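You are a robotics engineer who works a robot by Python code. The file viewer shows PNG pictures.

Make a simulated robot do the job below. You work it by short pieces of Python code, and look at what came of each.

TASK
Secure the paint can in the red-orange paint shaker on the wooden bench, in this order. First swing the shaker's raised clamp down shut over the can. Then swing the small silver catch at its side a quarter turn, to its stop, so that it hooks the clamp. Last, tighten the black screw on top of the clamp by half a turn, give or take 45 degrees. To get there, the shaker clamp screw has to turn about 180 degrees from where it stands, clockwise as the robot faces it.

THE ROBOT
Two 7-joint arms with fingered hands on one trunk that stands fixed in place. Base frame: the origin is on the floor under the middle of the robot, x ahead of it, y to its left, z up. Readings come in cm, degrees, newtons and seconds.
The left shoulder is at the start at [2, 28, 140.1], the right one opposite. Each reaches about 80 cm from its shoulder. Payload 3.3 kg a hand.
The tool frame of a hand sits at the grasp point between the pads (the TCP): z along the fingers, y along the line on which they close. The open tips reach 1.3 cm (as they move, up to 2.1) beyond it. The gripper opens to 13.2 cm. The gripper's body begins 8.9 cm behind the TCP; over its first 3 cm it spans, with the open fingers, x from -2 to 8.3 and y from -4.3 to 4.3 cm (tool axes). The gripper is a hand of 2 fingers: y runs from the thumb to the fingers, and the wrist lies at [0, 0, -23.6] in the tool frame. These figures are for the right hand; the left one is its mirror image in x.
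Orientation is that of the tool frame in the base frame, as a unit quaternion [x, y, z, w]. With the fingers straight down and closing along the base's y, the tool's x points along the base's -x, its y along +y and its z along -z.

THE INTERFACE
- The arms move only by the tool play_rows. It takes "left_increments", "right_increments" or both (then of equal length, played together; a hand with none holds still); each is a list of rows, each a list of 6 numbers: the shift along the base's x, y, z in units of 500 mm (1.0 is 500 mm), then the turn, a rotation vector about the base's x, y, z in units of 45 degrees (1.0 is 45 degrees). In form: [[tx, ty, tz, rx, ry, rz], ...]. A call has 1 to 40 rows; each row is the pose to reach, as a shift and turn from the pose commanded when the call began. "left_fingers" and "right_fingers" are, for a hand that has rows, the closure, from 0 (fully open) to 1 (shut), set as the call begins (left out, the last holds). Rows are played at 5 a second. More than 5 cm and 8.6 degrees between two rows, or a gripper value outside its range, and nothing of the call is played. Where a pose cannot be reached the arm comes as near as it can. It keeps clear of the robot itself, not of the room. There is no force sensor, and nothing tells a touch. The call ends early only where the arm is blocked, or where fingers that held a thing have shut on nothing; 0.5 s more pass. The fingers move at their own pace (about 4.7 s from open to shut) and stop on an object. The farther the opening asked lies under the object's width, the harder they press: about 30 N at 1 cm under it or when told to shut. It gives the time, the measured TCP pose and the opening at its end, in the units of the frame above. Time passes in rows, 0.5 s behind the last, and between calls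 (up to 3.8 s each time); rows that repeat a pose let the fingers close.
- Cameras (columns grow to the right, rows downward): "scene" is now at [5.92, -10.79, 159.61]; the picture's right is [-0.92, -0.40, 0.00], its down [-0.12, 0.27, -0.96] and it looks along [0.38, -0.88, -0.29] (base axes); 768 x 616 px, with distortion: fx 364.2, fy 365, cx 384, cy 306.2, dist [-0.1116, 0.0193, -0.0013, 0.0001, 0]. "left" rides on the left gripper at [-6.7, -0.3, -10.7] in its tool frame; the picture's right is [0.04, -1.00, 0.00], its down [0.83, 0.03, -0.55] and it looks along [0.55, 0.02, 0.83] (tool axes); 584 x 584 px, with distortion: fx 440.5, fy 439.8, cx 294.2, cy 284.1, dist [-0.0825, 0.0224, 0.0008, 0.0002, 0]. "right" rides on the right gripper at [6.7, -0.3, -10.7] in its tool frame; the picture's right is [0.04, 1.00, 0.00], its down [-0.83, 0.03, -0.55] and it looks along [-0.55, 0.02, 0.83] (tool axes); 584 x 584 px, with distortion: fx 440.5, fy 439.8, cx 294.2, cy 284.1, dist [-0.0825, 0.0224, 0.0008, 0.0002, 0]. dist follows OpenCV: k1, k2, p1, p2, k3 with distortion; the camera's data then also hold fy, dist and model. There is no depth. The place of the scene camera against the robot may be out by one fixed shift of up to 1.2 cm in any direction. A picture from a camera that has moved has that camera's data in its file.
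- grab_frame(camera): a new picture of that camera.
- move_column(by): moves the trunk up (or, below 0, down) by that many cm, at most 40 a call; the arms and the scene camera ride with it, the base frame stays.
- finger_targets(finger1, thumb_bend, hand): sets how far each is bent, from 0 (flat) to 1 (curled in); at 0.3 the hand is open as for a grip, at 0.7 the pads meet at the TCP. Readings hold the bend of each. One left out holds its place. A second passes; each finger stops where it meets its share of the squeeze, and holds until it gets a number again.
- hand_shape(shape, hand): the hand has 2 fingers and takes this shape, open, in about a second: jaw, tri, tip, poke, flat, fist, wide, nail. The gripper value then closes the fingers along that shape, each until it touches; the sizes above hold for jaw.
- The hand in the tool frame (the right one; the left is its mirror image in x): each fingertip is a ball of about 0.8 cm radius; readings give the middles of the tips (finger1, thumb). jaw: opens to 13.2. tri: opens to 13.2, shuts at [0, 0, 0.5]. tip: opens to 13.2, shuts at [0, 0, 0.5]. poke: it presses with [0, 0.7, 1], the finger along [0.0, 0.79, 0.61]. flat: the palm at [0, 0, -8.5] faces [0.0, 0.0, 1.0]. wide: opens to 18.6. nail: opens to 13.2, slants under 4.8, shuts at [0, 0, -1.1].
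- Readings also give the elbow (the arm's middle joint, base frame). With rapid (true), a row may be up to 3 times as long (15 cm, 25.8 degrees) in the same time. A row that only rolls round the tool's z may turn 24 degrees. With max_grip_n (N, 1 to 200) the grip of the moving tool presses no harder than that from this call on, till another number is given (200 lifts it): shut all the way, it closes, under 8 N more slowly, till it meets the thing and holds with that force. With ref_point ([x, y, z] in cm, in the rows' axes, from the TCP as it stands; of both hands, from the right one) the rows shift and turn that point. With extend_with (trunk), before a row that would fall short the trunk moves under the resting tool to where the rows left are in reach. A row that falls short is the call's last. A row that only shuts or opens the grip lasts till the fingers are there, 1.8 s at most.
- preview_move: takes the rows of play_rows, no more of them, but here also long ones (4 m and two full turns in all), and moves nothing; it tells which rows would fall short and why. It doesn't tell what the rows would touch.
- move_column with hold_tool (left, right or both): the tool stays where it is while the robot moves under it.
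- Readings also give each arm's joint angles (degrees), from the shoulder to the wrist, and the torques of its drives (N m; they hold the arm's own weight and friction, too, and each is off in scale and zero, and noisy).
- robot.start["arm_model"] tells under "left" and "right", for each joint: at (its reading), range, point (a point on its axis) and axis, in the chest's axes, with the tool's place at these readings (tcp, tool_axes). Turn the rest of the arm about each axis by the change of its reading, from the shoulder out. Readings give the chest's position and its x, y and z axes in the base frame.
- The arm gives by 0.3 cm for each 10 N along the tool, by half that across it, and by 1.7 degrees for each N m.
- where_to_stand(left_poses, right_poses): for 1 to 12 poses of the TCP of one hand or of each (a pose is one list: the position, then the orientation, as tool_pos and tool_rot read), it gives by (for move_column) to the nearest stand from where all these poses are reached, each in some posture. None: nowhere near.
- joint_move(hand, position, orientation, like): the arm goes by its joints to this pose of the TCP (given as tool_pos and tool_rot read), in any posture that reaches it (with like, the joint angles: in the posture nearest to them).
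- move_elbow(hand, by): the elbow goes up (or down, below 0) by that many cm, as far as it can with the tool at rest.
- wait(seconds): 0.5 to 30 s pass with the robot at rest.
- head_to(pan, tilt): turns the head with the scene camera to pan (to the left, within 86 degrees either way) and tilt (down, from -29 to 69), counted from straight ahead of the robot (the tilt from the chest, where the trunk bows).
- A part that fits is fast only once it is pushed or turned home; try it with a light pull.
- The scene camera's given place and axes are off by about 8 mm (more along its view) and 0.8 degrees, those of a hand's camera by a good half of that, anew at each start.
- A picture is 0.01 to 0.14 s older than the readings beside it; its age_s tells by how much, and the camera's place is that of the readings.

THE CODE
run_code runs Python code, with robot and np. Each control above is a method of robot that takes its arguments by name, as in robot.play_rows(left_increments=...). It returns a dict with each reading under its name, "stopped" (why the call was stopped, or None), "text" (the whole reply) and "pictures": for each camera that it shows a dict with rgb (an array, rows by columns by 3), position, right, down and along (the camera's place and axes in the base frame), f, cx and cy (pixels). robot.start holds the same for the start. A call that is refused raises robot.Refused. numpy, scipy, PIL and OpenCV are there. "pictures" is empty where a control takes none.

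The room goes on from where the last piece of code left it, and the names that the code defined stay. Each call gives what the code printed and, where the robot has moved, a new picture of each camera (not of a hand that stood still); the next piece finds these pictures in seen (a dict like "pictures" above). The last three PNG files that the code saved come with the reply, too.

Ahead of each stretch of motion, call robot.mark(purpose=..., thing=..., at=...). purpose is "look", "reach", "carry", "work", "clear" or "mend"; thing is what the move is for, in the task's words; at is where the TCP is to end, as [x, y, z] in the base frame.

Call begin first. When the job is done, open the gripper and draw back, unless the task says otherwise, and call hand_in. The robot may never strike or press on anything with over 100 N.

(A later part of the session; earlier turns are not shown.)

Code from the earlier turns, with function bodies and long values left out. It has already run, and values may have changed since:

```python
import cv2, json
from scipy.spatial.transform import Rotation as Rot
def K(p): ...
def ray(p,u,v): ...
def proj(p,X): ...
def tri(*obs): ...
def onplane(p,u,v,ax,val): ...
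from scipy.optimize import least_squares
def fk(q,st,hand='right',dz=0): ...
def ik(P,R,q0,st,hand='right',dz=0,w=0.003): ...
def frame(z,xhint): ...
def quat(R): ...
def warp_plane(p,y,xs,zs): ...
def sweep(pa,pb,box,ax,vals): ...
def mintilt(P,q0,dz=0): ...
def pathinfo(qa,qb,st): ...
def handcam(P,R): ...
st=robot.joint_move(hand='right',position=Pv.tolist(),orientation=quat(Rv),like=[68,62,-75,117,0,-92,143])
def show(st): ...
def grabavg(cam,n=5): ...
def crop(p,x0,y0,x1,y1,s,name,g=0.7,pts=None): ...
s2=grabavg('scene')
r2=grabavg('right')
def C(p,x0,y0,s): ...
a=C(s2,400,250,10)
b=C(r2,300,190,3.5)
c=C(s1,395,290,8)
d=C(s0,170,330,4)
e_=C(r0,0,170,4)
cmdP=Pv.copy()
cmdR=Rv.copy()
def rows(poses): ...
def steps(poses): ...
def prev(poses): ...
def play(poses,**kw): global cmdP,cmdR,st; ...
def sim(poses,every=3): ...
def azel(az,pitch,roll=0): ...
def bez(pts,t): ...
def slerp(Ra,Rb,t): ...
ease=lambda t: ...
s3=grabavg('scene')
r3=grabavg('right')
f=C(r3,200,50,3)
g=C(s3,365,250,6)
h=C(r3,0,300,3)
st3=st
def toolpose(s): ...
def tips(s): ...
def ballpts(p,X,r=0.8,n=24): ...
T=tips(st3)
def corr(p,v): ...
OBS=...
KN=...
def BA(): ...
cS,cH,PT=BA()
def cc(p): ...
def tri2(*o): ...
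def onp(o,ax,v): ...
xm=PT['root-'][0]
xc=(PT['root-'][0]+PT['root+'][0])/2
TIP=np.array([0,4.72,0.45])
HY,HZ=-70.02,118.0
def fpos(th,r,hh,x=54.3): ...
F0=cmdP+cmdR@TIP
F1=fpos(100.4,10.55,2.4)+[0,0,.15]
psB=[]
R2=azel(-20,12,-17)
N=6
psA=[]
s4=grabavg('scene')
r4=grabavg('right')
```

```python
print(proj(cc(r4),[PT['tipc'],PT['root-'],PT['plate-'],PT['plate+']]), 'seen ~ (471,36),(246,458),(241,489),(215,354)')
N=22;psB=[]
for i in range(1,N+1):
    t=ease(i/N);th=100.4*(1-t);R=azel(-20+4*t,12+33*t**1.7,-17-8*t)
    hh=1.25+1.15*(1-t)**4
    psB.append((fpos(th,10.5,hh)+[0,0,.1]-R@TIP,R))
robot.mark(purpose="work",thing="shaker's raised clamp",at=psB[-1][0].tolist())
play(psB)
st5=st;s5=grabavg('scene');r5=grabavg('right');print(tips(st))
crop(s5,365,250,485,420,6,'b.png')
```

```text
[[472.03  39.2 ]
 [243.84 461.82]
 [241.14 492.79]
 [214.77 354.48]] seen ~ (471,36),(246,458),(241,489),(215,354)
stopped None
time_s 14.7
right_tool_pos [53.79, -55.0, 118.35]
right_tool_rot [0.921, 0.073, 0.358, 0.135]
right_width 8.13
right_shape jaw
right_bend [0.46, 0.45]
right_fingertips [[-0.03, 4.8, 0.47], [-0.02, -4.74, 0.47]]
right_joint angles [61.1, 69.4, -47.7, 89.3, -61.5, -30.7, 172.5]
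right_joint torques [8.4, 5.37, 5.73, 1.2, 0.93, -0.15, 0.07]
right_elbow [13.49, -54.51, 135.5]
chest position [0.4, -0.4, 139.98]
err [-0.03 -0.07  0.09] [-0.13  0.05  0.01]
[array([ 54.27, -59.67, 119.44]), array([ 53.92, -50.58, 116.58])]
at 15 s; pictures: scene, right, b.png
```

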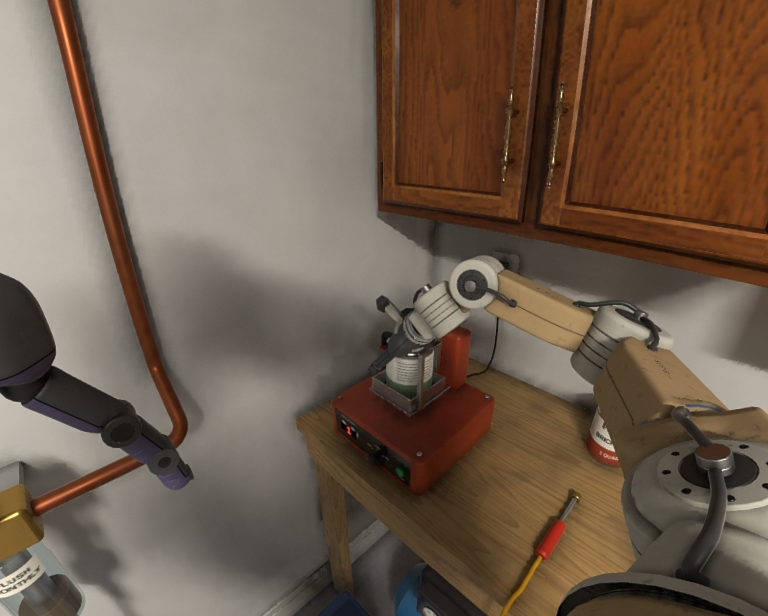

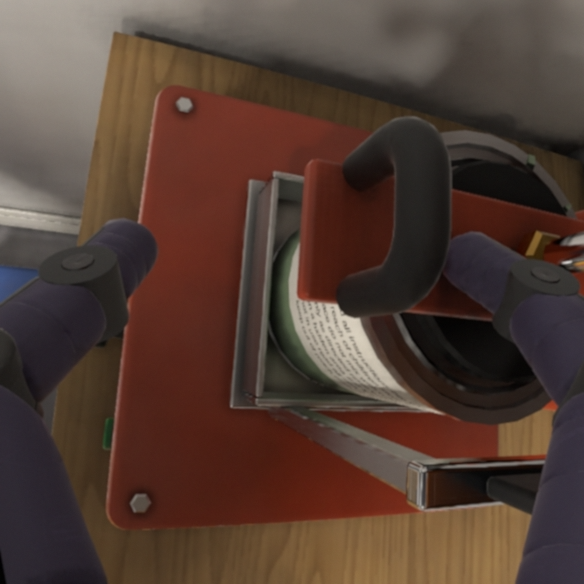

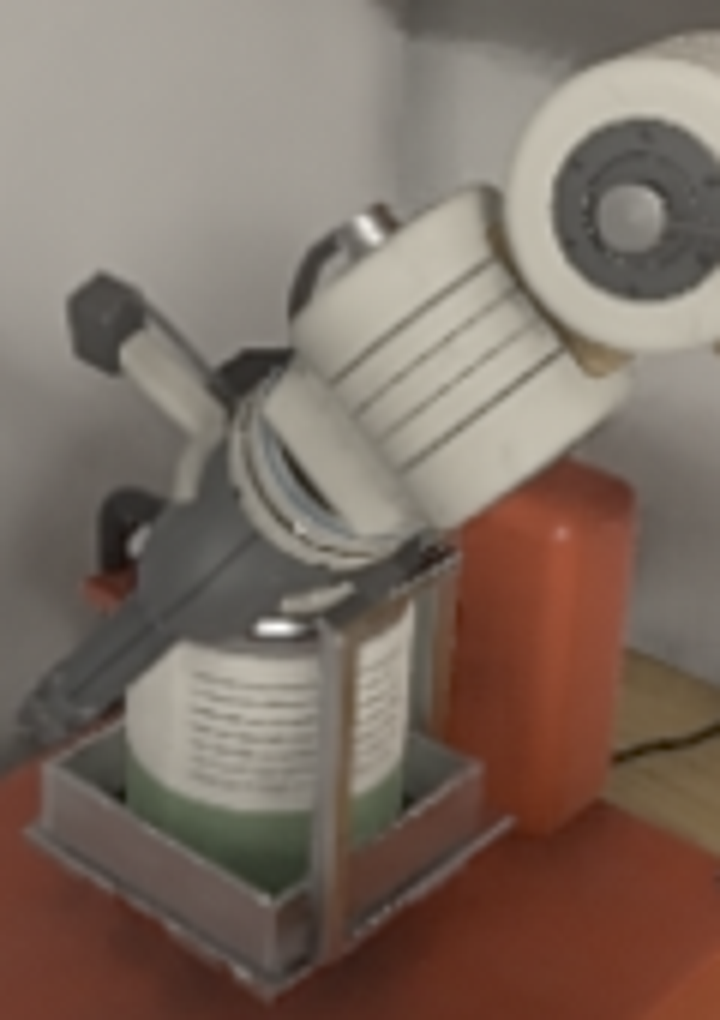

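```python
crop(r5,280,100,584,340,3.5,'a.png');crop(r5,380,420,584,540,5,'c.png')
```

```text
at 15 s; pictures: a.png, c.png
```

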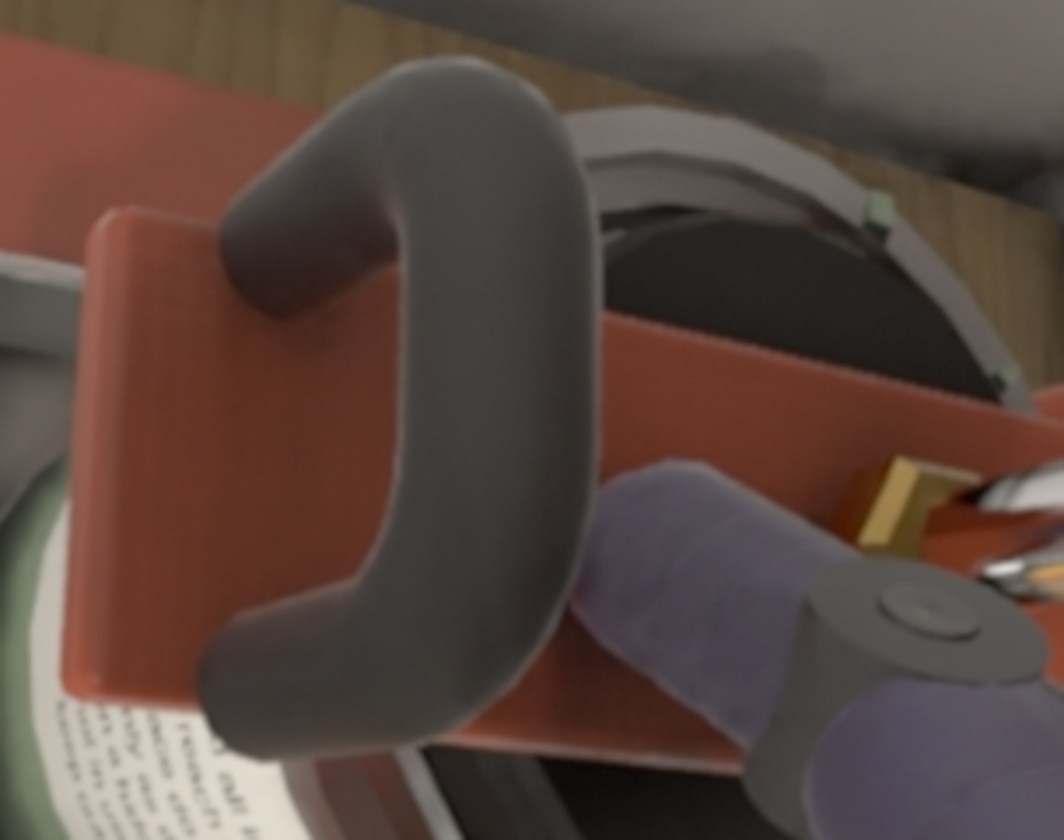

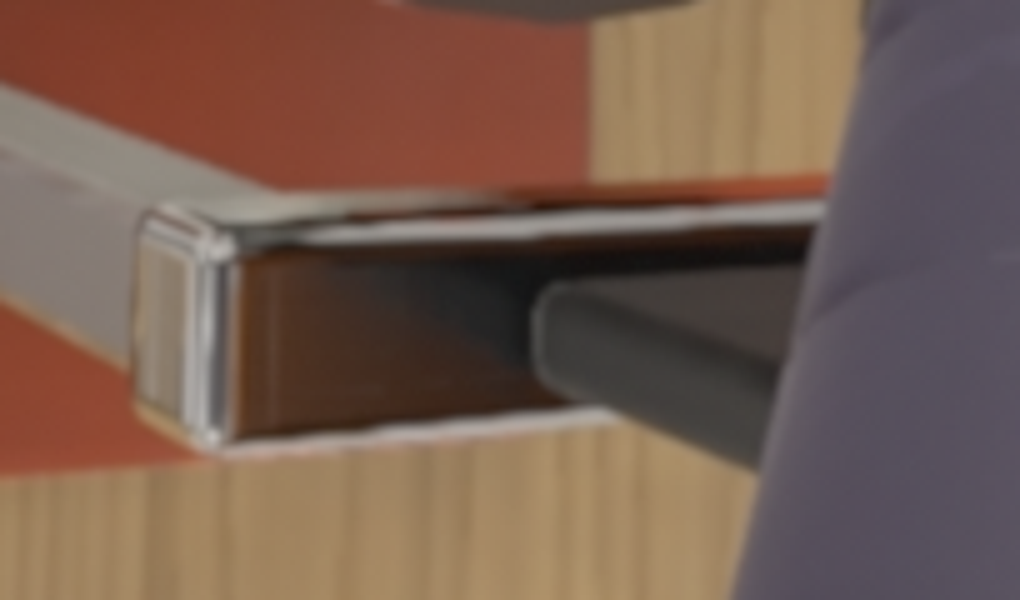

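```python
i5=C(r5,280,100,3.5);j5=C(r5,380,420,5);g5=C(s5,365,250,6)
OBS['post-'].append(j5(215,452));OBS['post+'].append(j5(220,235))
OBS['screwfar'].append((r5,184,104));OBS['screwnear'].append((r5,140,503))
OBS['traycorner'].append((r5,230.5,407));OBS['traycorner2'].append((r5,248.5,180))
OBS['tipc'].append((r4,470,36));OBS['plate-'].append((r4,241,489));OBS['plate+'].append((r4,215,353))
OBS['speck']=[i5(880,208),h(420,63),b(65,388)]
OBS['benchc']=[(r5,114,32),(s3,297,419)]
cS,cH,PT=BA()
print('tip +x top',tri2(i5(118,207),g5(83,582)))
for z in(118.0,118.35,118.7): print(z,onp(i5(118,207),2,z),onp(i5(80,700),2,z),onp(i5(1060,425),2,z),onp(i5(745,775),2,z))
print('tab front root',onp(j5(535,335),2,PT['post-'][2]),'tab front root (r2)',tri2(j5(535,335),b(268,890)))
print('arm underside',tri2(j5(133,408),b(175,975)),tri2(j5(137,215),b(150,912)))
```

```text
scene [ 1.4   0.66 -0.22 -0.03 -0.3   0.5 ] hand [-0.11  0.16  1.03 -0.27 -0.04  0.36] rms 0.5143194806144047 [ 0.36 -0.24 -0.63  0.08  0.08 -0.11  0.82  0.18]
tipc [ 56.67 -72.44 132.64]
root- [ 52.88 -69.85 118.72]
root+ [ 56.66 -69.83 118.67]
pad [ 54.65 -70.36 124.97]
plate- [ 52.   -69.69 118.3 ]
plate+ [ 57.82 -69.71 118.22]
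catchend [ 48.74 -65.07 118.96]
dot [ 55.99 -63.1  116.32]
traycorner [ 48.31 -56.34 103.89]
traycorner2 [ 61.69 -56.36 104.08]
trayback [ 48.21 -70.91 103.91]
screwback [ 41.9  -78.04 100.02]
screwfar [ 67.99 -52.11 100.25]
screwnear [ 41.99 -52.02 100.16]
post- [ 47.67 -58.46 119.11]
post+ [ 48.69 -58.64 118.91]
tabback [ 48.25 -63.09 121.54]
speck [ 59.7  -65.2  116.63]
benchc [ 79.32 -45.39  90.31]
tip +x top (array([ 56.96, -55.34, 118.04]), [0.01, 0.01])
118.0 [ 56.97 -55.36 118.  ] [ 52.9  -55.27 118.  ] [ 56.91 -66.17 118.  ] [ 52.84 -61.75 118.  ]
118.35 [ 56.8  -55.23 118.35] [ 52.85 -55.15 118.35] [ 56.74 -65.7  118.35] [ 52.79 -61.42 118.35]
118.7 [ 56.62 -55.11 118.7 ] [ 52.81 -55.03 118.7 ] [ 56.56 -65.23 118.7 ] [ 52.75 -61.09 118.7 ]
tab front root [ 48.13 -60.52 119.11] tab front root (r2) (array([ 48.22, -60.3 , 119.33]), [0.02, 0.02])
arm underside (array([ 47.66, -58.49, 118.28]), [0.03, 0.03]) (array([ 48.71, -58.38, 118.43]), [0.02, 0.02])
at 15 s; pictures: none, as the robot has not moved
```

```python
R3=azel(-14,47,-35);F0=cmdP+cmdR@TIP;F1=np.array([45.9,-62.0,120.6])
N=10;ps=[]
for i in range(1,N+1):
    t=ease(i/N);R=slerp(cmdR,R3,t);F=bez([F0,[51.5,-59.6,124.5],[44.6,-61.6,127.5],F1],t);ps.append((F-R@TIP,R));print(F)
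prev(ps)
```

```text
[ 54.09 -59.53 119.72]
[ 53.4  -59.59 120.76]
[ 52.15 -59.78 122.19]
[ 50.44 -60.15 123.6 ]
[ 48.56 -60.64 124.49]
[ 46.98 -61.16 124.53]
[ 46.03 -61.58 123.67]
[ 45.74 -61.84 122.31]
[ 45.82 -61.97 121.09]
[ 45.9 -62.  120.6]
steps (np.float64(2.3041700449228677), np.float64(1.8068880700760424)) 10
every row is in reach
right fingertips at the last pose, as now bent (base frame): [[46.0, -62.1, 120.6], [43.9, -53.5, 116.8]]
at 15 s; pictures: scene
```

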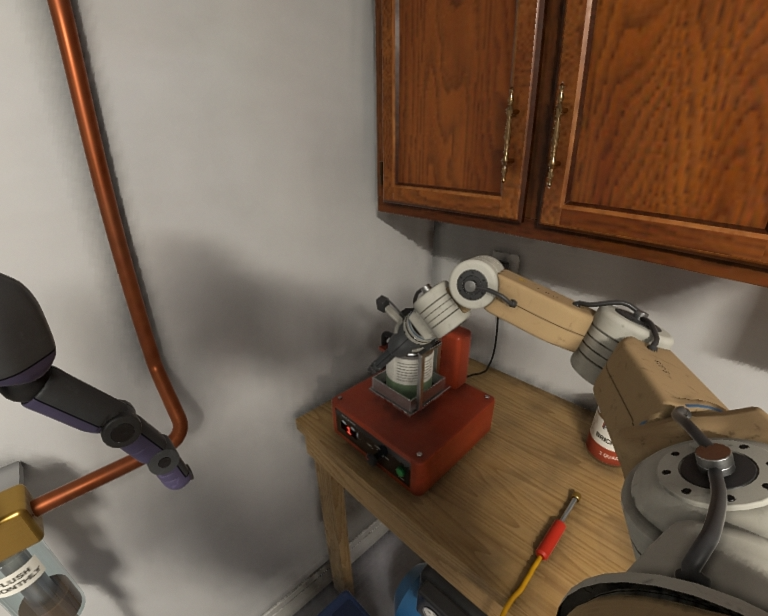

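```python
robot.mark(purpose="reach",thing="small silver catch",at=ps[-1][0].tolist())
play(ps)
st6=st;s6=grabavg('scene');r6=grabavg('right');print(tips(st))
crop(s6,365,290,485,420,7,'b.png')
```

```text
stopped None
time_s 17.3
right_tool_pos [44.59, -57.76, 118.99]
right_tool_rot [0.915, 0.171, 0.333, 0.151]
right_width 8.12
right_shape jaw
right_bend [0.46, 0.45]
right_fingertips [[-0.03, 4.8, 0.47], [-0.02, -4.74, 0.47]]
right_joint angles [30.1, 91.4, -26.3, 106.4, -54.4, -18.0, 168.9]
right_joint torques [6.17, 9.68, 6.71, 0.15, 0.93, -0.26, 0.06]
right_elbow [4.4, -57.19, 141.04]
chest position [0.36, -0.41, 140.04]
err [-0.03 -0.06 -0.09] [0.04 0.1  0.18]
[array([ 45.9 , -62.15, 120.5 ]), array([ 43.88, -53.6 , 116.79])]
at 17 s; pictures: scene, right, b.png
```

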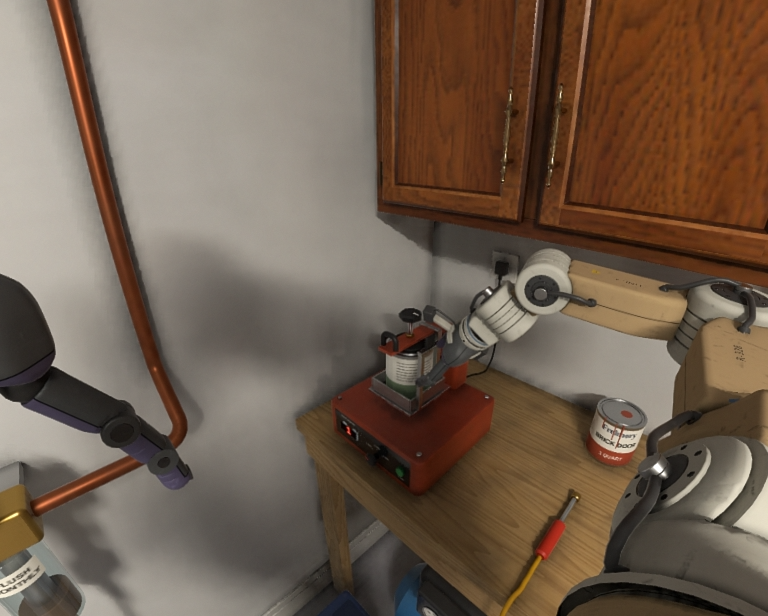

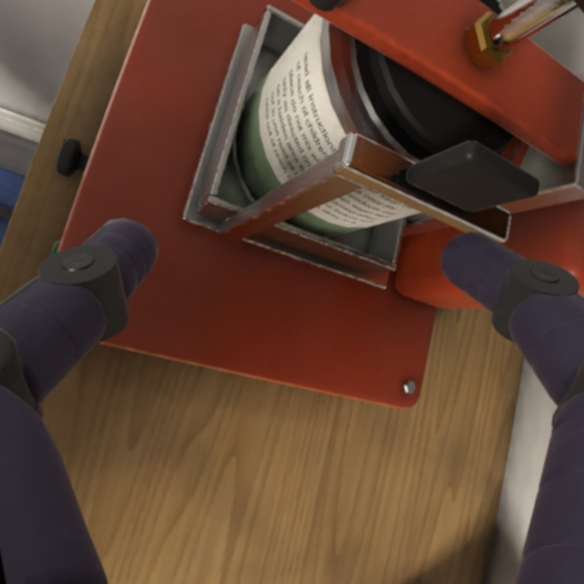

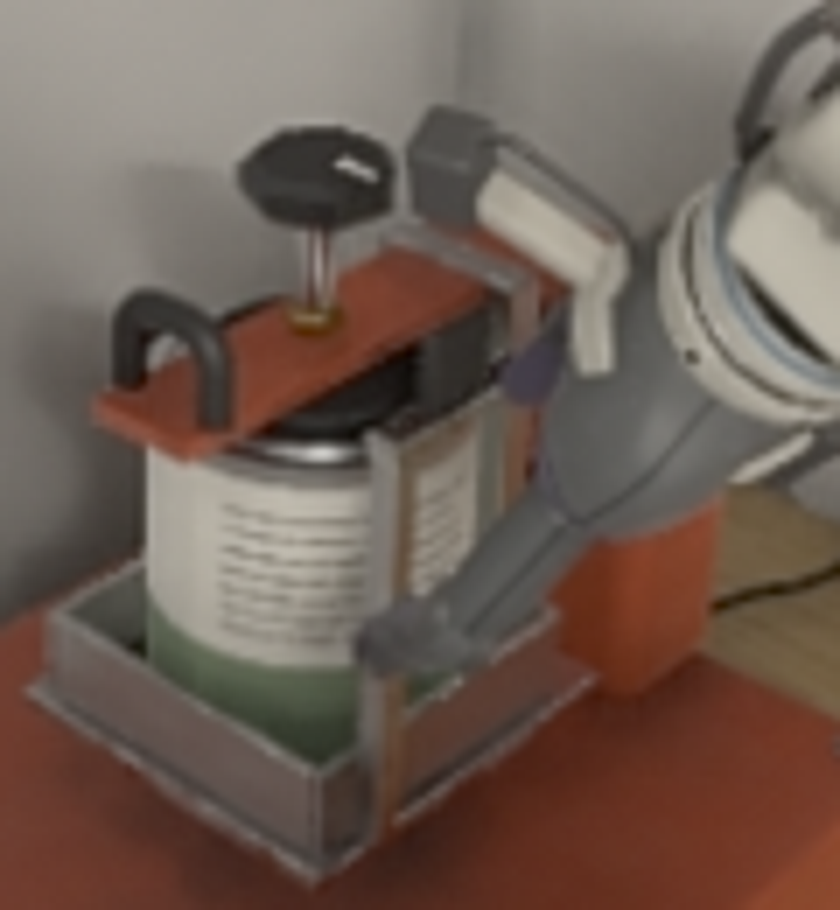

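```python
print(tri2((r6,407,175),j5(535,335)),tri2((r6,538,184),h(333,612),b(447,800)),onp((r6,470,143),0,48.2))
print(tri2((r6,344,166),j5(215,452)),tri2((r6,510,212),h(505,598)))
k6=C(s6,365,290,7)
print('nut',tri2((r6,492,34),k6(314,318)))
PIV=np.array([48.2,-59.0])
def cpos(phi,r=3.0,off=1.05,z=120.6):
    t=np.radians(phi);return np.r_[PIV+r*np.array([np.cos(t),np.sin(t)])-off*np.array([-np.sin(t),np.cos(t)]),z]
R4=azel(-10,50,-45)
N=14;ps=[(np.array([46.4,-62,120.6])-cmdR@TIP,cmdR)]
for i in range(0,N+1):
    t=np.sin(np.pi/2*i/N)*0.6+0.4*ease(i/N);R=slerp(cmdR,R4,t);ps.append((cpos(-90+93*t)-R@TIP,R))
sim(ps);prev(ps)
```

```text
(array([ 48.14, -60.53, 119.11]), [0.01, 0.01]) (array([ 48.24, -63.12, 121.57]), [0.06, 0.03, 0.05]) [ 48.2  -60.4  121.72]
(array([ 47.62, -58.51, 118.98]), [0.03, 0.03]) (array([ 48.7 , -65.06, 119.08]), [0.06, 0.06])
nut (array([ 55.31, -63.45, 118.45]), [0.13, 0.13])
0 [ 32.  88. -25. 104. -57. -19. 167.] 0.01 elb [  5. -57. 140.] wr [ 29. -54. 136.] cam [ 43. -53. 131.]
3 [ 36.  83. -25.  99. -62. -21. 161.] 0.0 elb [  7. -57. 138.] wr [ 31. -54. 136.] cam [ 44. -53. 130.]
6 [ 41.  79. -25.  94. -66. -21. 154.] 0.0 elb [  9. -57. 137.] wr [ 32. -55. 137.] cam [ 45. -53. 130.]
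9 [ 45.  75. -26.  91. -69. -23. 149.] 0.0 elb [ 10. -56. 136.] wr [ 33. -54. 137.] cam [ 46. -52. 130.]
12 [ 48.  73. -27.  91. -72. -23. 147.] 0.0 elb [ 11. -56. 135.] wr [ 34. -54. 137.] cam [ 46. -51. 130.]
15 [ 48.  73. -27.  91. -72. -23. 146.] 0.0 elb [ 11. -56. 135.] wr [ 34. -53. 137.] cam [ 47. -51. 130.]
steps (np.float64(0.7500000000000071), np.float64(1.320912285258352)) 16
every row is in reach
right fingertips at the last pose, as now bent (base frame): [[51.3, -60.0, 120.6], [47.4, -52.4, 116.2]]
at 17 s; pictures: scene
```

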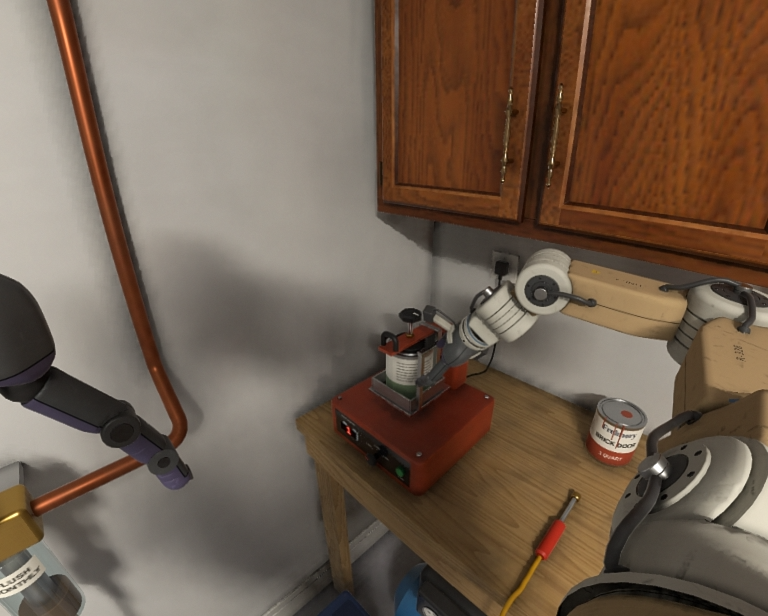

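```python
robot.mark(purpose="work",thing="small silver catch",at=ps[-1][0].tolist())
play(ps)
st7=st;s7=grabavg('scene');r7=grabavg('right');print(tips(st))
crop(s7,365,290,485,420,7,'b.png')
```

```text
stopped None
time_s 20.7
right_tool_pos [49.04, -56.31, 118.75]
right_tool_rot [0.898, 0.278, 0.304, 0.157]
right_width 8.07
right_shape jaw
right_bend [0.45, 0.45]
right_fingertips [[0.06, 4.93, 0.53], [-0.02, -4.74, 0.47]]
right_joint angles [47.4, 72.9, -25.5, 91.5, -73.4, -23.8, 147.1]
right_joint torques [8.49, 6.03, 5.66, 1.82, 1.03, 0.36, -0.01]
right_elbow [11.07, -55.55, 135.23]
chest position [0.39, -0.46, 140.04]
err [ 0.01 -0.2  -0.05] [ 0.31 -0.05 -0.48]
[array([ 51.4 , -60.26, 120.59]), array([ 47.41, -52.6 , 116.24])]
at 21 s; pictures: scene, right, b.png
```

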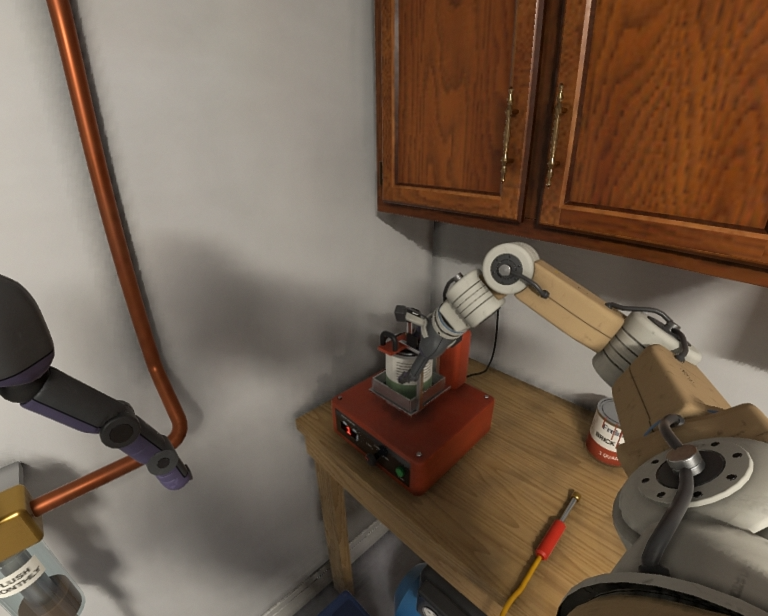

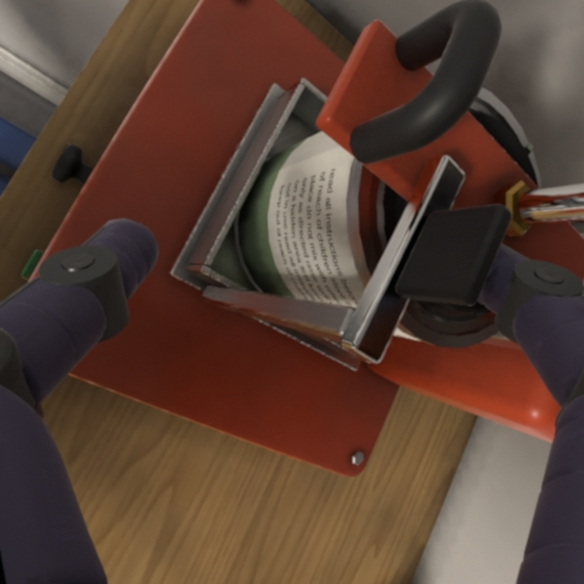

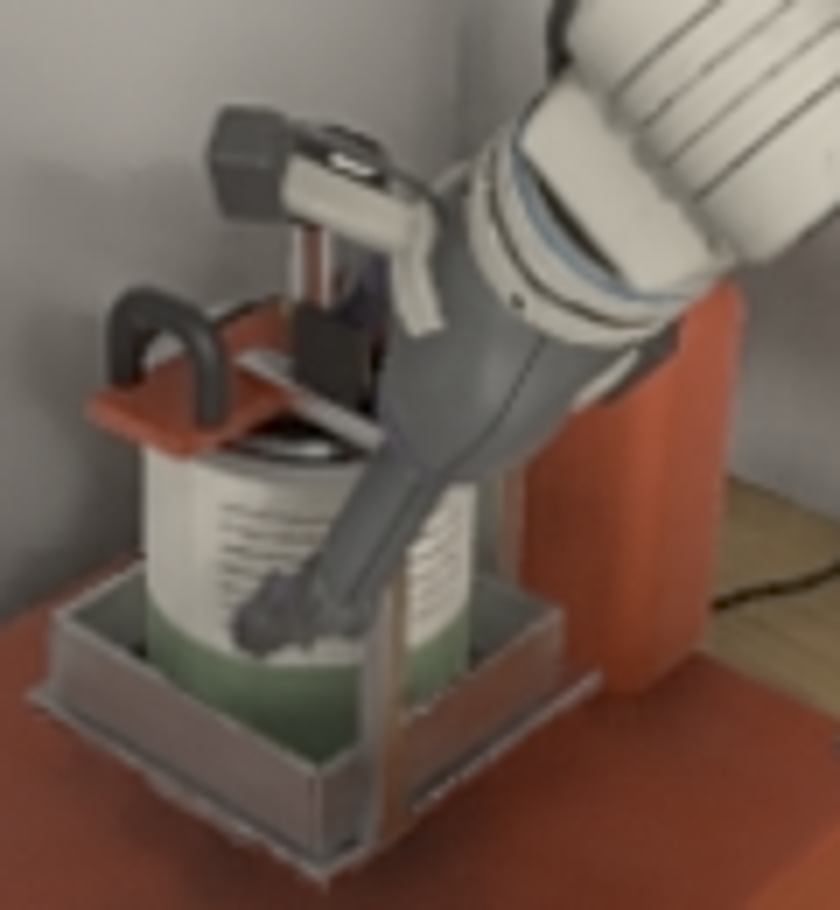

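```python
crop(r7,300,130,540,380,4,'a.png')
for z in (119.05,119.3):
    A=onp((r7,446,156),2,z);B=onp((r7,357,349),2,z);A2=onp((r7,465,174),2,z);B2=onp((r7,379,364),2,z)
    print(A,B,A2,B2,np.degrees(np.arctan2(*(A-B)[[1,0]])),np.degrees(np.arctan2(*(A2-B2)[[1,0]])))
A=onp((r7,378,20),2,118.2);B=onp((r7,325,121),2,118.2);print(A,B,np.degrees(np.arctan2(*(A-B)[[1,0]])))
print(proj(cc(r7),[PT['traycorner'],PT['traycorner2'],PT['screwback']]),'(170,274),(274,84),(357,458)')
```

```text
[ 54.4  -58.92 119.05] [ 47.76 -58.76 119.05] [ 54.41 -59.91 119.05] [ 47.69 -59.7  119.05] -1.4304342555717575 -1.7842673064430843
[ 54.2  -58.73 119.3 ] [ 47.73 -58.56 119.3 ] [ 54.21 -59.69 119.3 ] [ 47.66 -59.49 119.3 ] -1.430434255571768 -1.7842673064430818
[ 57.03 -55.18 118.2 ] [ 53.14 -55.15 118.2 ] -0.3697652379689061
[[170.67 272.69]
 [275.79  82.47]
 [356.6  458.74]] (170,274),(274,84),(357,458)
at 21 s; pictures: a.png
```

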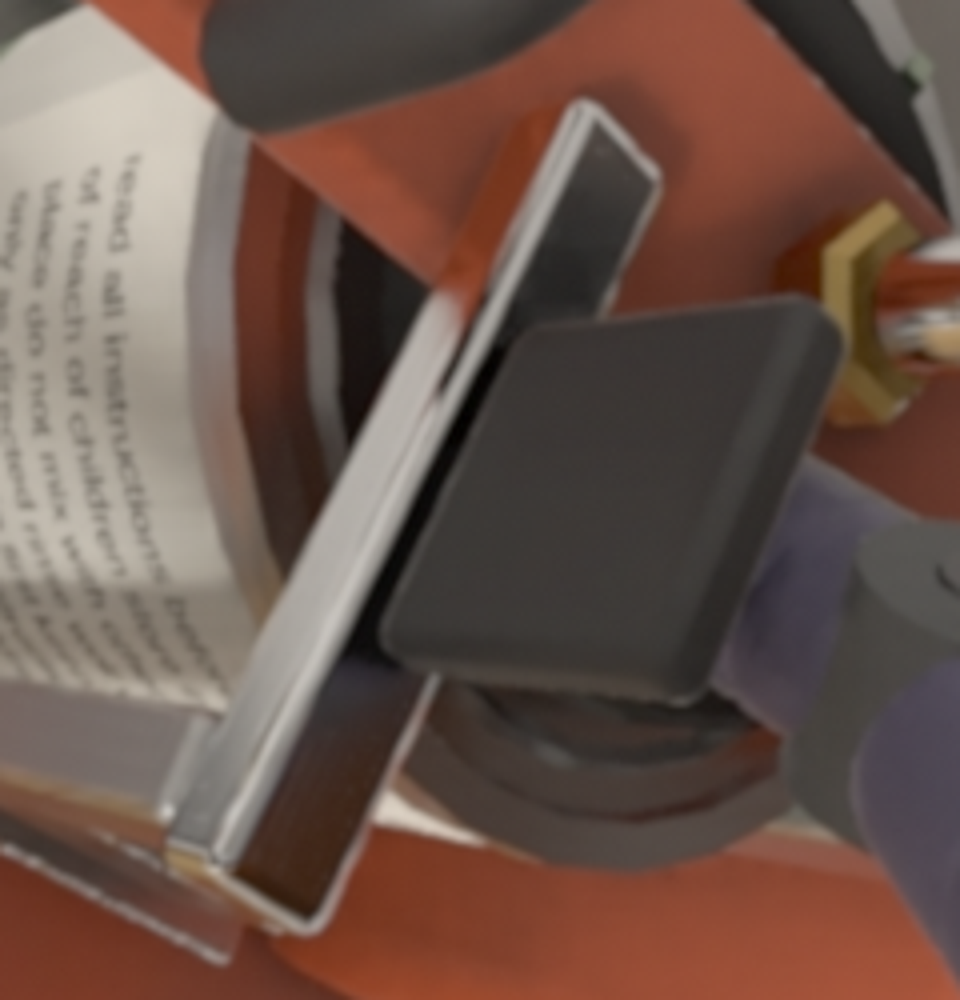

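```python
ps=[(cmdP+[0,0.12,0],cmdR),(cmdP+[0,0.22,0],cmdR)]
robot.mark(purpose="work",thing="small silver catch",at=ps[-1][0].tolist())
play(ps)
st8=st;s8=grabavg('scene');r8=grabavg('right');print(tips(st))
crop(r8,300,130,540,380,4,'a.png')
```

```text
stopped None
time_s 21.5
right_tool_pos [48.9, -56.03, 118.89]
right_tool_rot [0.898, 0.278, 0.304, 0.157]
right_width 8.17
right_shape jaw
right_bend [0.46, 0.45]
right_fingertips [[-0.02, 4.78, 0.69], [-0.02, -4.74, 0.47]]
right_joint angles [47.5, 72.9, -25.5, 91.9, -73.6, -24.0, 147.6]
right_joint torques [7.72, 5.42, 5.59, 2.34, 1.03, 0.55, -0.03]
right_elbow [11.07, -55.55, 135.23]
chest position [0.38, -0.46, 140.04]
err [-0.13 -0.14  0.09] [ 0.31 -0.05 -0.48]
[array([ 51.25, -59.93, 120.51]), array([ 47.27, -52.32, 116.38])]
at 21 s; pictures: scene, a.png
```

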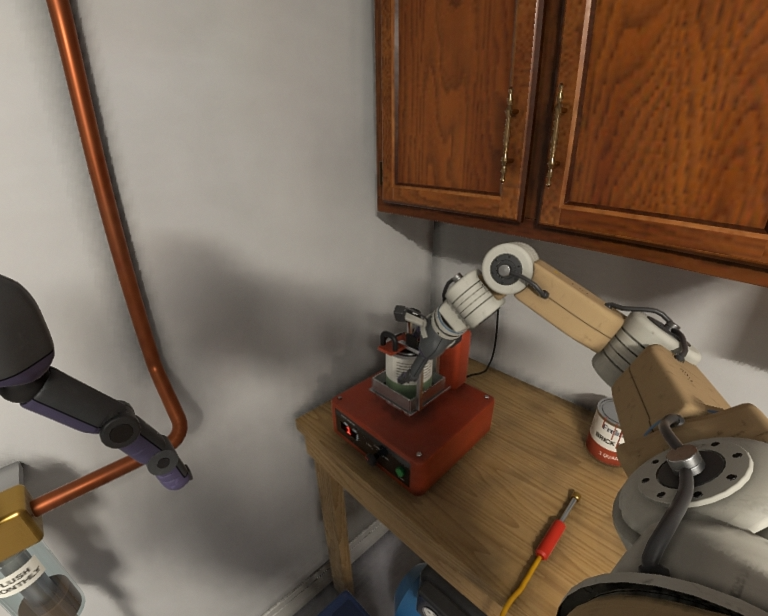

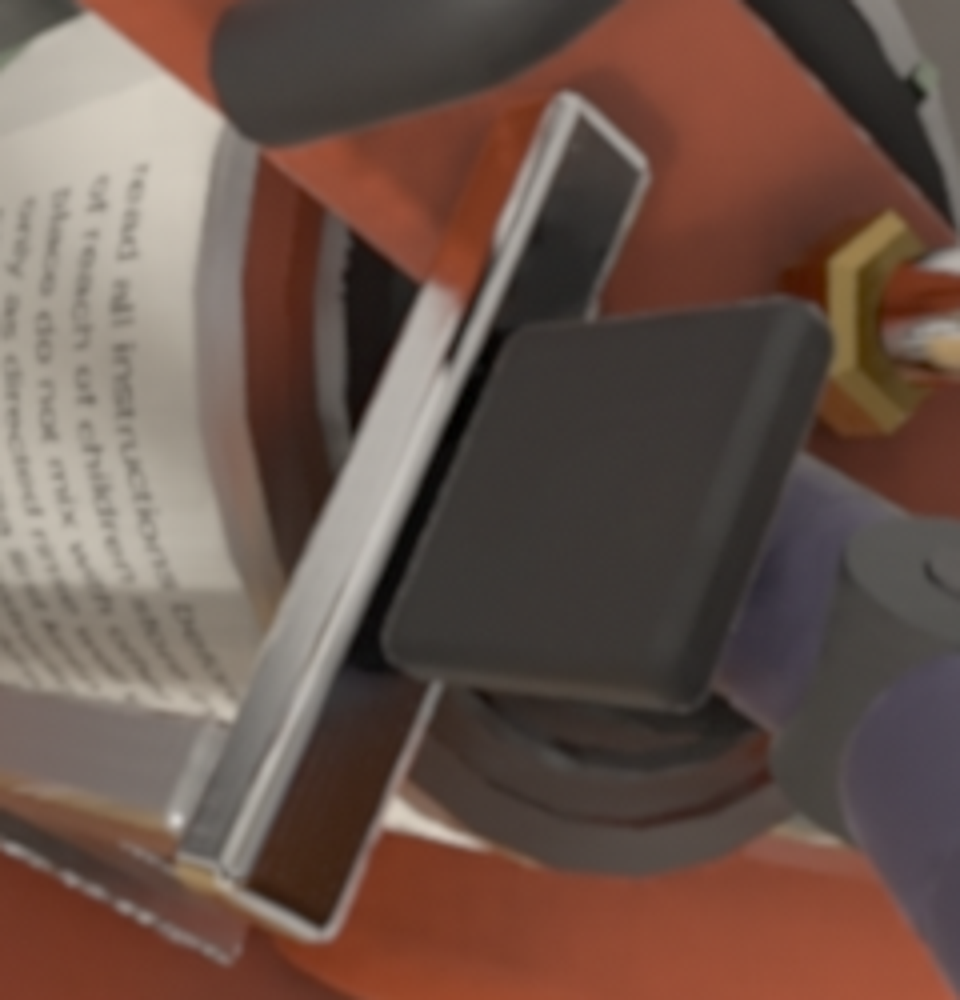

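```python
for p,pts in((r7,[(586,108),(222,868),(660,178),(318,925)]),(r8,[(572,100),(230,876),(648,172),(328,932)])):
    k=C(p,300,130,4);A,B,A2,B2=[onp(k(*x),2,119.15) for x in pts]
    print(A,B,np.degrees(np.arctan2(*(A-B)[[1,0]])),np.degrees(np.arctan2(*(A2-B2)[[1,0]])))
crop(r3,350,215,455,335,8,'a.png',g=0.55);crop(s6,393,300,428,342,24,'b.png',g=0.55);crop(r4,390,270,530,410,6,'c.png',g=0.5)
```

```text
[ 54.31 -58.85 119.15] [ 47.79 -58.58 119.15] -2.365670541964485 -2.0622078105272275
[ 54.31 -58.86 119.15] [ 47.69 -58.8  119.15] -0.5509907645348171 -0.2246367859481763
at 21 s; pictures: a.png, b.png, c.png
```

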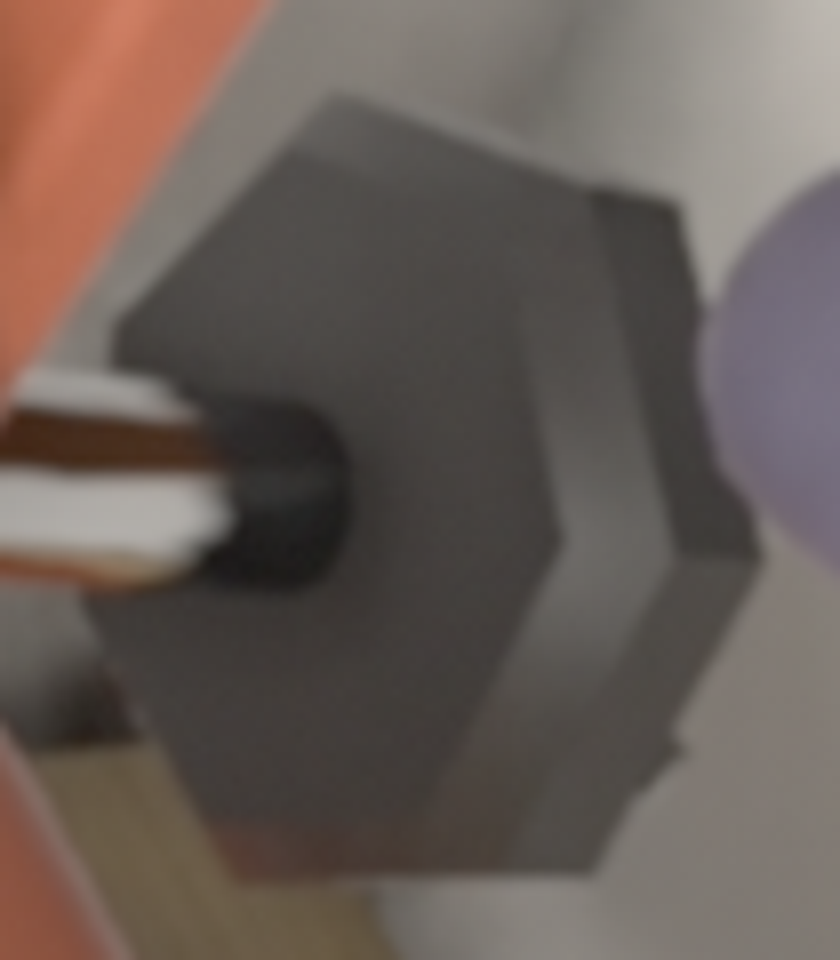

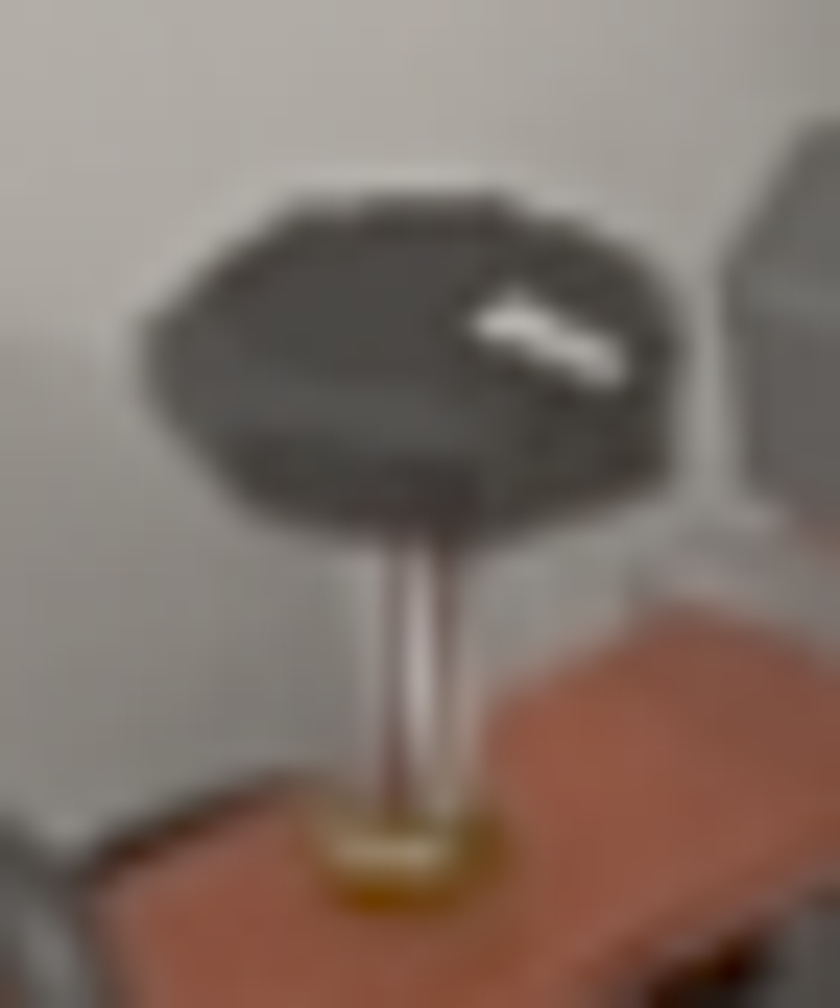

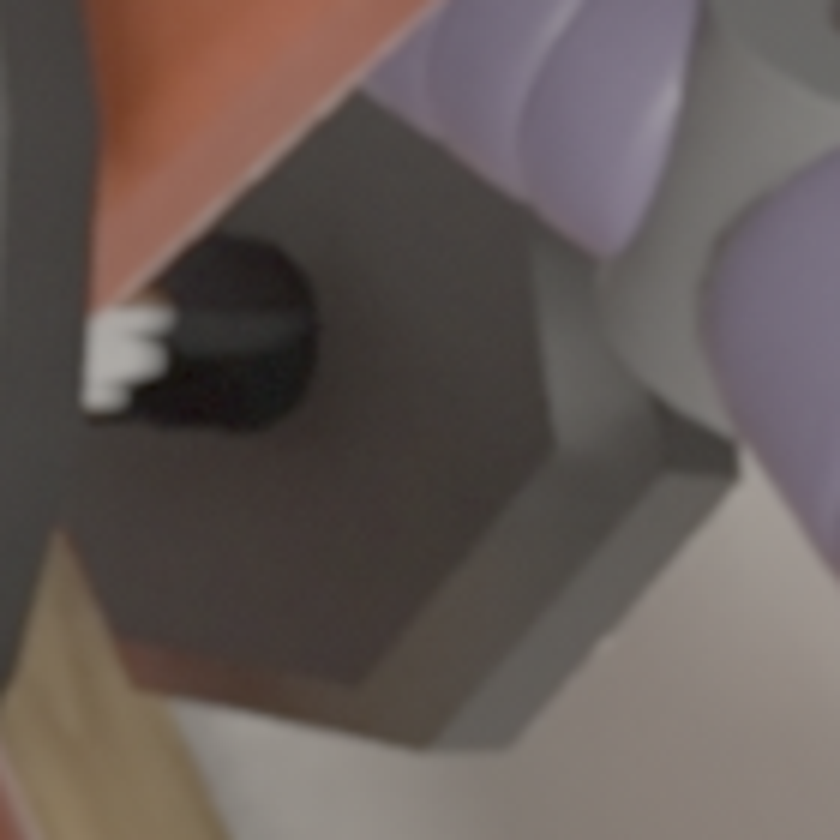

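```python
ka=C(r3,350,215,8);kc=C(r4,390,270,6)
ob=[(ka(340,88),0,-2),(ka(590,188),0,-1),(ka(675,550),0,0),(ka(505,877),0,1),(ka(235,882),0,2),
(ka(292,148),1,-2),(ka(565,540),1,0),(ka(420,828),1,1),(ka(205,830),1,2),(ka(112,335),1,-3),
(ka(678,203),2,-1),(ka(763,555),2,0),(ka(598,877),2,1),
(kc(665,470),0,0),(kc(430,750),0,1),(kc(135,688),0,2),(kc(556,450),1,0),(kc(357,683),1,1),(kc(740,480),2,0),(kc(505,750),2,1)]
def kn(x,lvl,k,th=100.4):
    t=np.radians(th);u=np.array([0,np.cos(t),np.sin(t)]);n=np.array([0,-np.sin(t),np.cos(t)])
    Rr,dh=[(x[3],0),(x[4],-x[6]),(x[5],x[7])][lvl];a=np.radians(x[8]+k*360/7)
    return np.array([x[0],HY,HZ])+u*x[1]+n*(x[2]+dh)+Rr*(np.cos(a)*np.array([1,0,0])+np.sin(a)*u)
s=least_squares(lambda x:np.r_[np.concatenate([proj(cc(o[0]),kn(x,l,k))[0]-o[1:] for o,l,k in ob]),(x[0]-54.85)*30,(x[4]-x[5])*10],[54.8,7,5.6,2.7,2.3,2.3,.6,.6,155])
KX=s.x;print(KX,np.abs(s.fun).max())
pts=[kn(KX,l,k,0) for l in (0,2) for k in range(7)]
crop(s6,393,300,428,342,24,'b.png',g=0.55,pts=pts)
kb=C(s6,393,300,24);zt=HZ+KX[2]+KX[7]
print('mark',onp(kb(490,315),2,zt),onp(kb(615,370),2,zt))
# finger shape
P,R=toolpose(st3)
for uv in[(543,274),(77,264)]:
    o,d_=ray(cc(r3),*uv);o=R.T@(o-P);d_=R.T@d_
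    print('j2',[o+d_*(xx-o[0])/d_[0] for xx in(0.9,1.2)])
# did the tray move?
def shift(pa,pb,box):
    A=np.asarray(pa['rgb'],np.float32).mean(2);B=np.asarray(pb['rgb'],np.float32).mean(2);x0,y0,x1,y1=box
    w=np.array([[1,0,x0],[0,1,y0]],np.float32)
    c_,w=cv2.findTransformECC(A[y0:y1,x0:x1].copy(),B,w,cv2.MOTION_TRANSLATION,(3,100,1e-6),None,1);return (w[:,2]-[x0,y0]).round(2),round(c_,3)
for p in(s7,s8): print([shift(s6,p,bx) for bx in[(376,330,396,356),(368,378,395,405),(330,400,420,490)]])
```

```text
[ 54.9    6.85   5.47   2.55   2.18   2.52   0.45   0.79 141.15] 3.4028198415445843
mark [ 54.22 -63.29 124.26] [ 52.67 -63.19 124.26]
j2 [array([ 0.9 ,  5.5 , -1.81]), array([ 1.2 ,  5.15, -2.3 ])]
j2 [array([ 0.9 , -4.85, -1.93]), array([ 1.2 , -4.58, -2.42])]
[(array([-0.43, -0.26]), 0.967), (array([0.26, 0.29]), 0.973), (array([0.05, 0.08]), 0.989)]
[(array([-0.33, -0.25]), 0.968), (array([0.3 , 0.29]), 0.969), (array([0.02, 0.07]), 0.987)]
at 21 s; pictures: b.png
```

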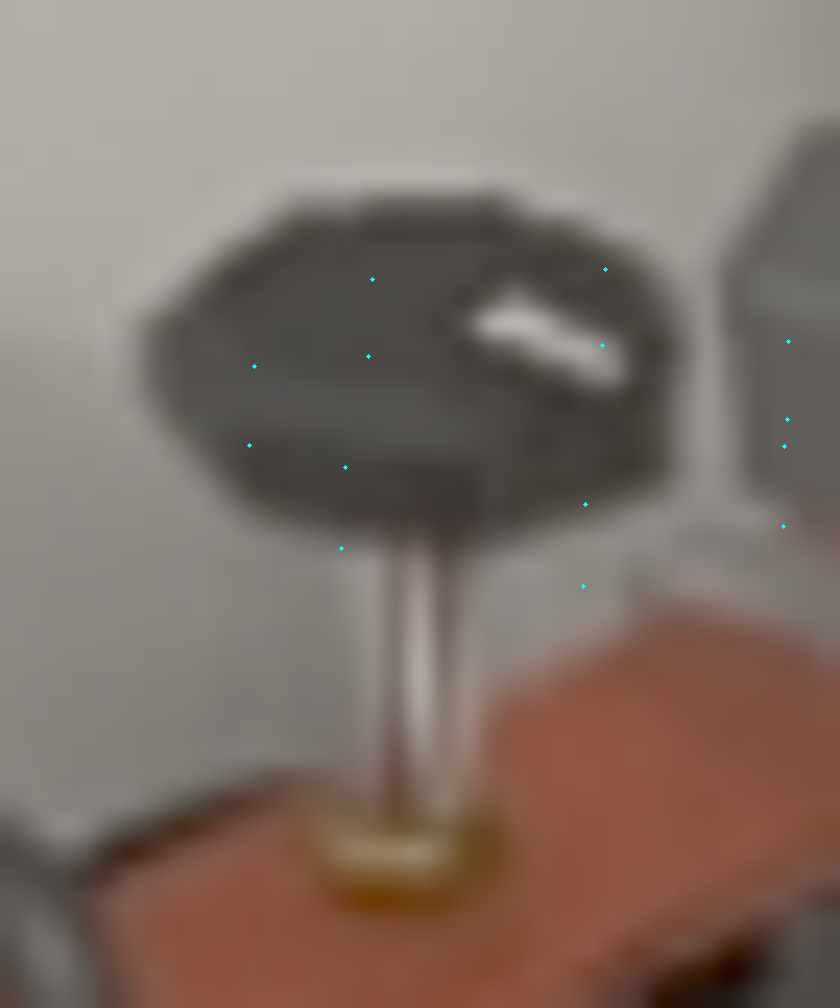

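```python
KC=np.array([55.0,-63.17,123.9])
for dz in(0,4,7.5):
    for qq in (np.array([90,33,0,20,0,-80,0.]),np.array([80,50,-40,30,-40,-60,0.])):
        print(dz,*[np.round(a,2) for a in mintilt(KC,qq,dz)])
for pitch in (72,70,68,66,64,62,60):
    print(pitch,robot.where_to_stand(right_poses=[KC.tolist()+quat(azel(-34,pitch,r)) for r in(-175,-130,-85,-40,5)])['text'],
      ik(KC,azel(-34,pitch,-175),[80,40,-20,30,-20,-70,-60],st)[0])
```

```text
0 [ 91.14  33.43  -0.66  11.58   0.01 -84.14  61.55] 18.26 0.0 [ 26.39 -44.28 143.34] [ 0.26 -0.17 -0.95]
0 [ 91.14  33.44  -0.67  11.58  -0.04 -84.14  61.51] 18.26 0.0 [ 26.39 -44.28 143.34] [ 0.26 -0.17 -0.95]
4 [ 86.37  33.38   1.97  11.58   0.01 -80.92  61.53] 17.49 0.0 [ 26.52 -44.37 145.31] [ 0.25 -0.17 -0.95]
4 [ 86.37  33.39   1.95  11.57  -0.04 -80.92  60.17] 17.5 0.0 [ 26.51 -44.37 145.31] [ 0.25 -0.17 -0.95]
7.5 [ 82.13  33.19   4.3   11.58   0.01 -77.47  51.18] 17.4 0.0 [ 26.53 -44.38 147.  ] [ 0.25 -0.16 -0.95]
7.5 [ 82.13  33.2    4.28  11.57  -0.05 -77.46  56.65] 17.4 0.0 [ 26.53 -44.38 147.  ] [ 0.25 -0.16 -0.95]
72 by: None [ 91.01  33.68  -0.94  11.84  -2.38 -84.44 -82.23]
70 by: None [ 88.47  36.81  -0.78  16.24 -26.29 -84.31 -60.87]
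68 by: None [ 84.56  37.94   1.88  22.62 -36.79 -85.3  -51.42]
66 by: None [ 77.85  37.02   8.65  33.23 -38.13 -89.34 -50.92]
64 by: 0.0 [ 72.05  35.15  13.77  42.71 -34.16 -92.42 -55.22]
62 by: 0.0 [ 68.16  33.86  16.45  49.09 -31.78 -93.49 -57.72]
60 by: 0.0 [ 65.03  32.87  18.3   54.15 -30.31 -93.75 -59.24]
at 21 s; pictures: scene
```

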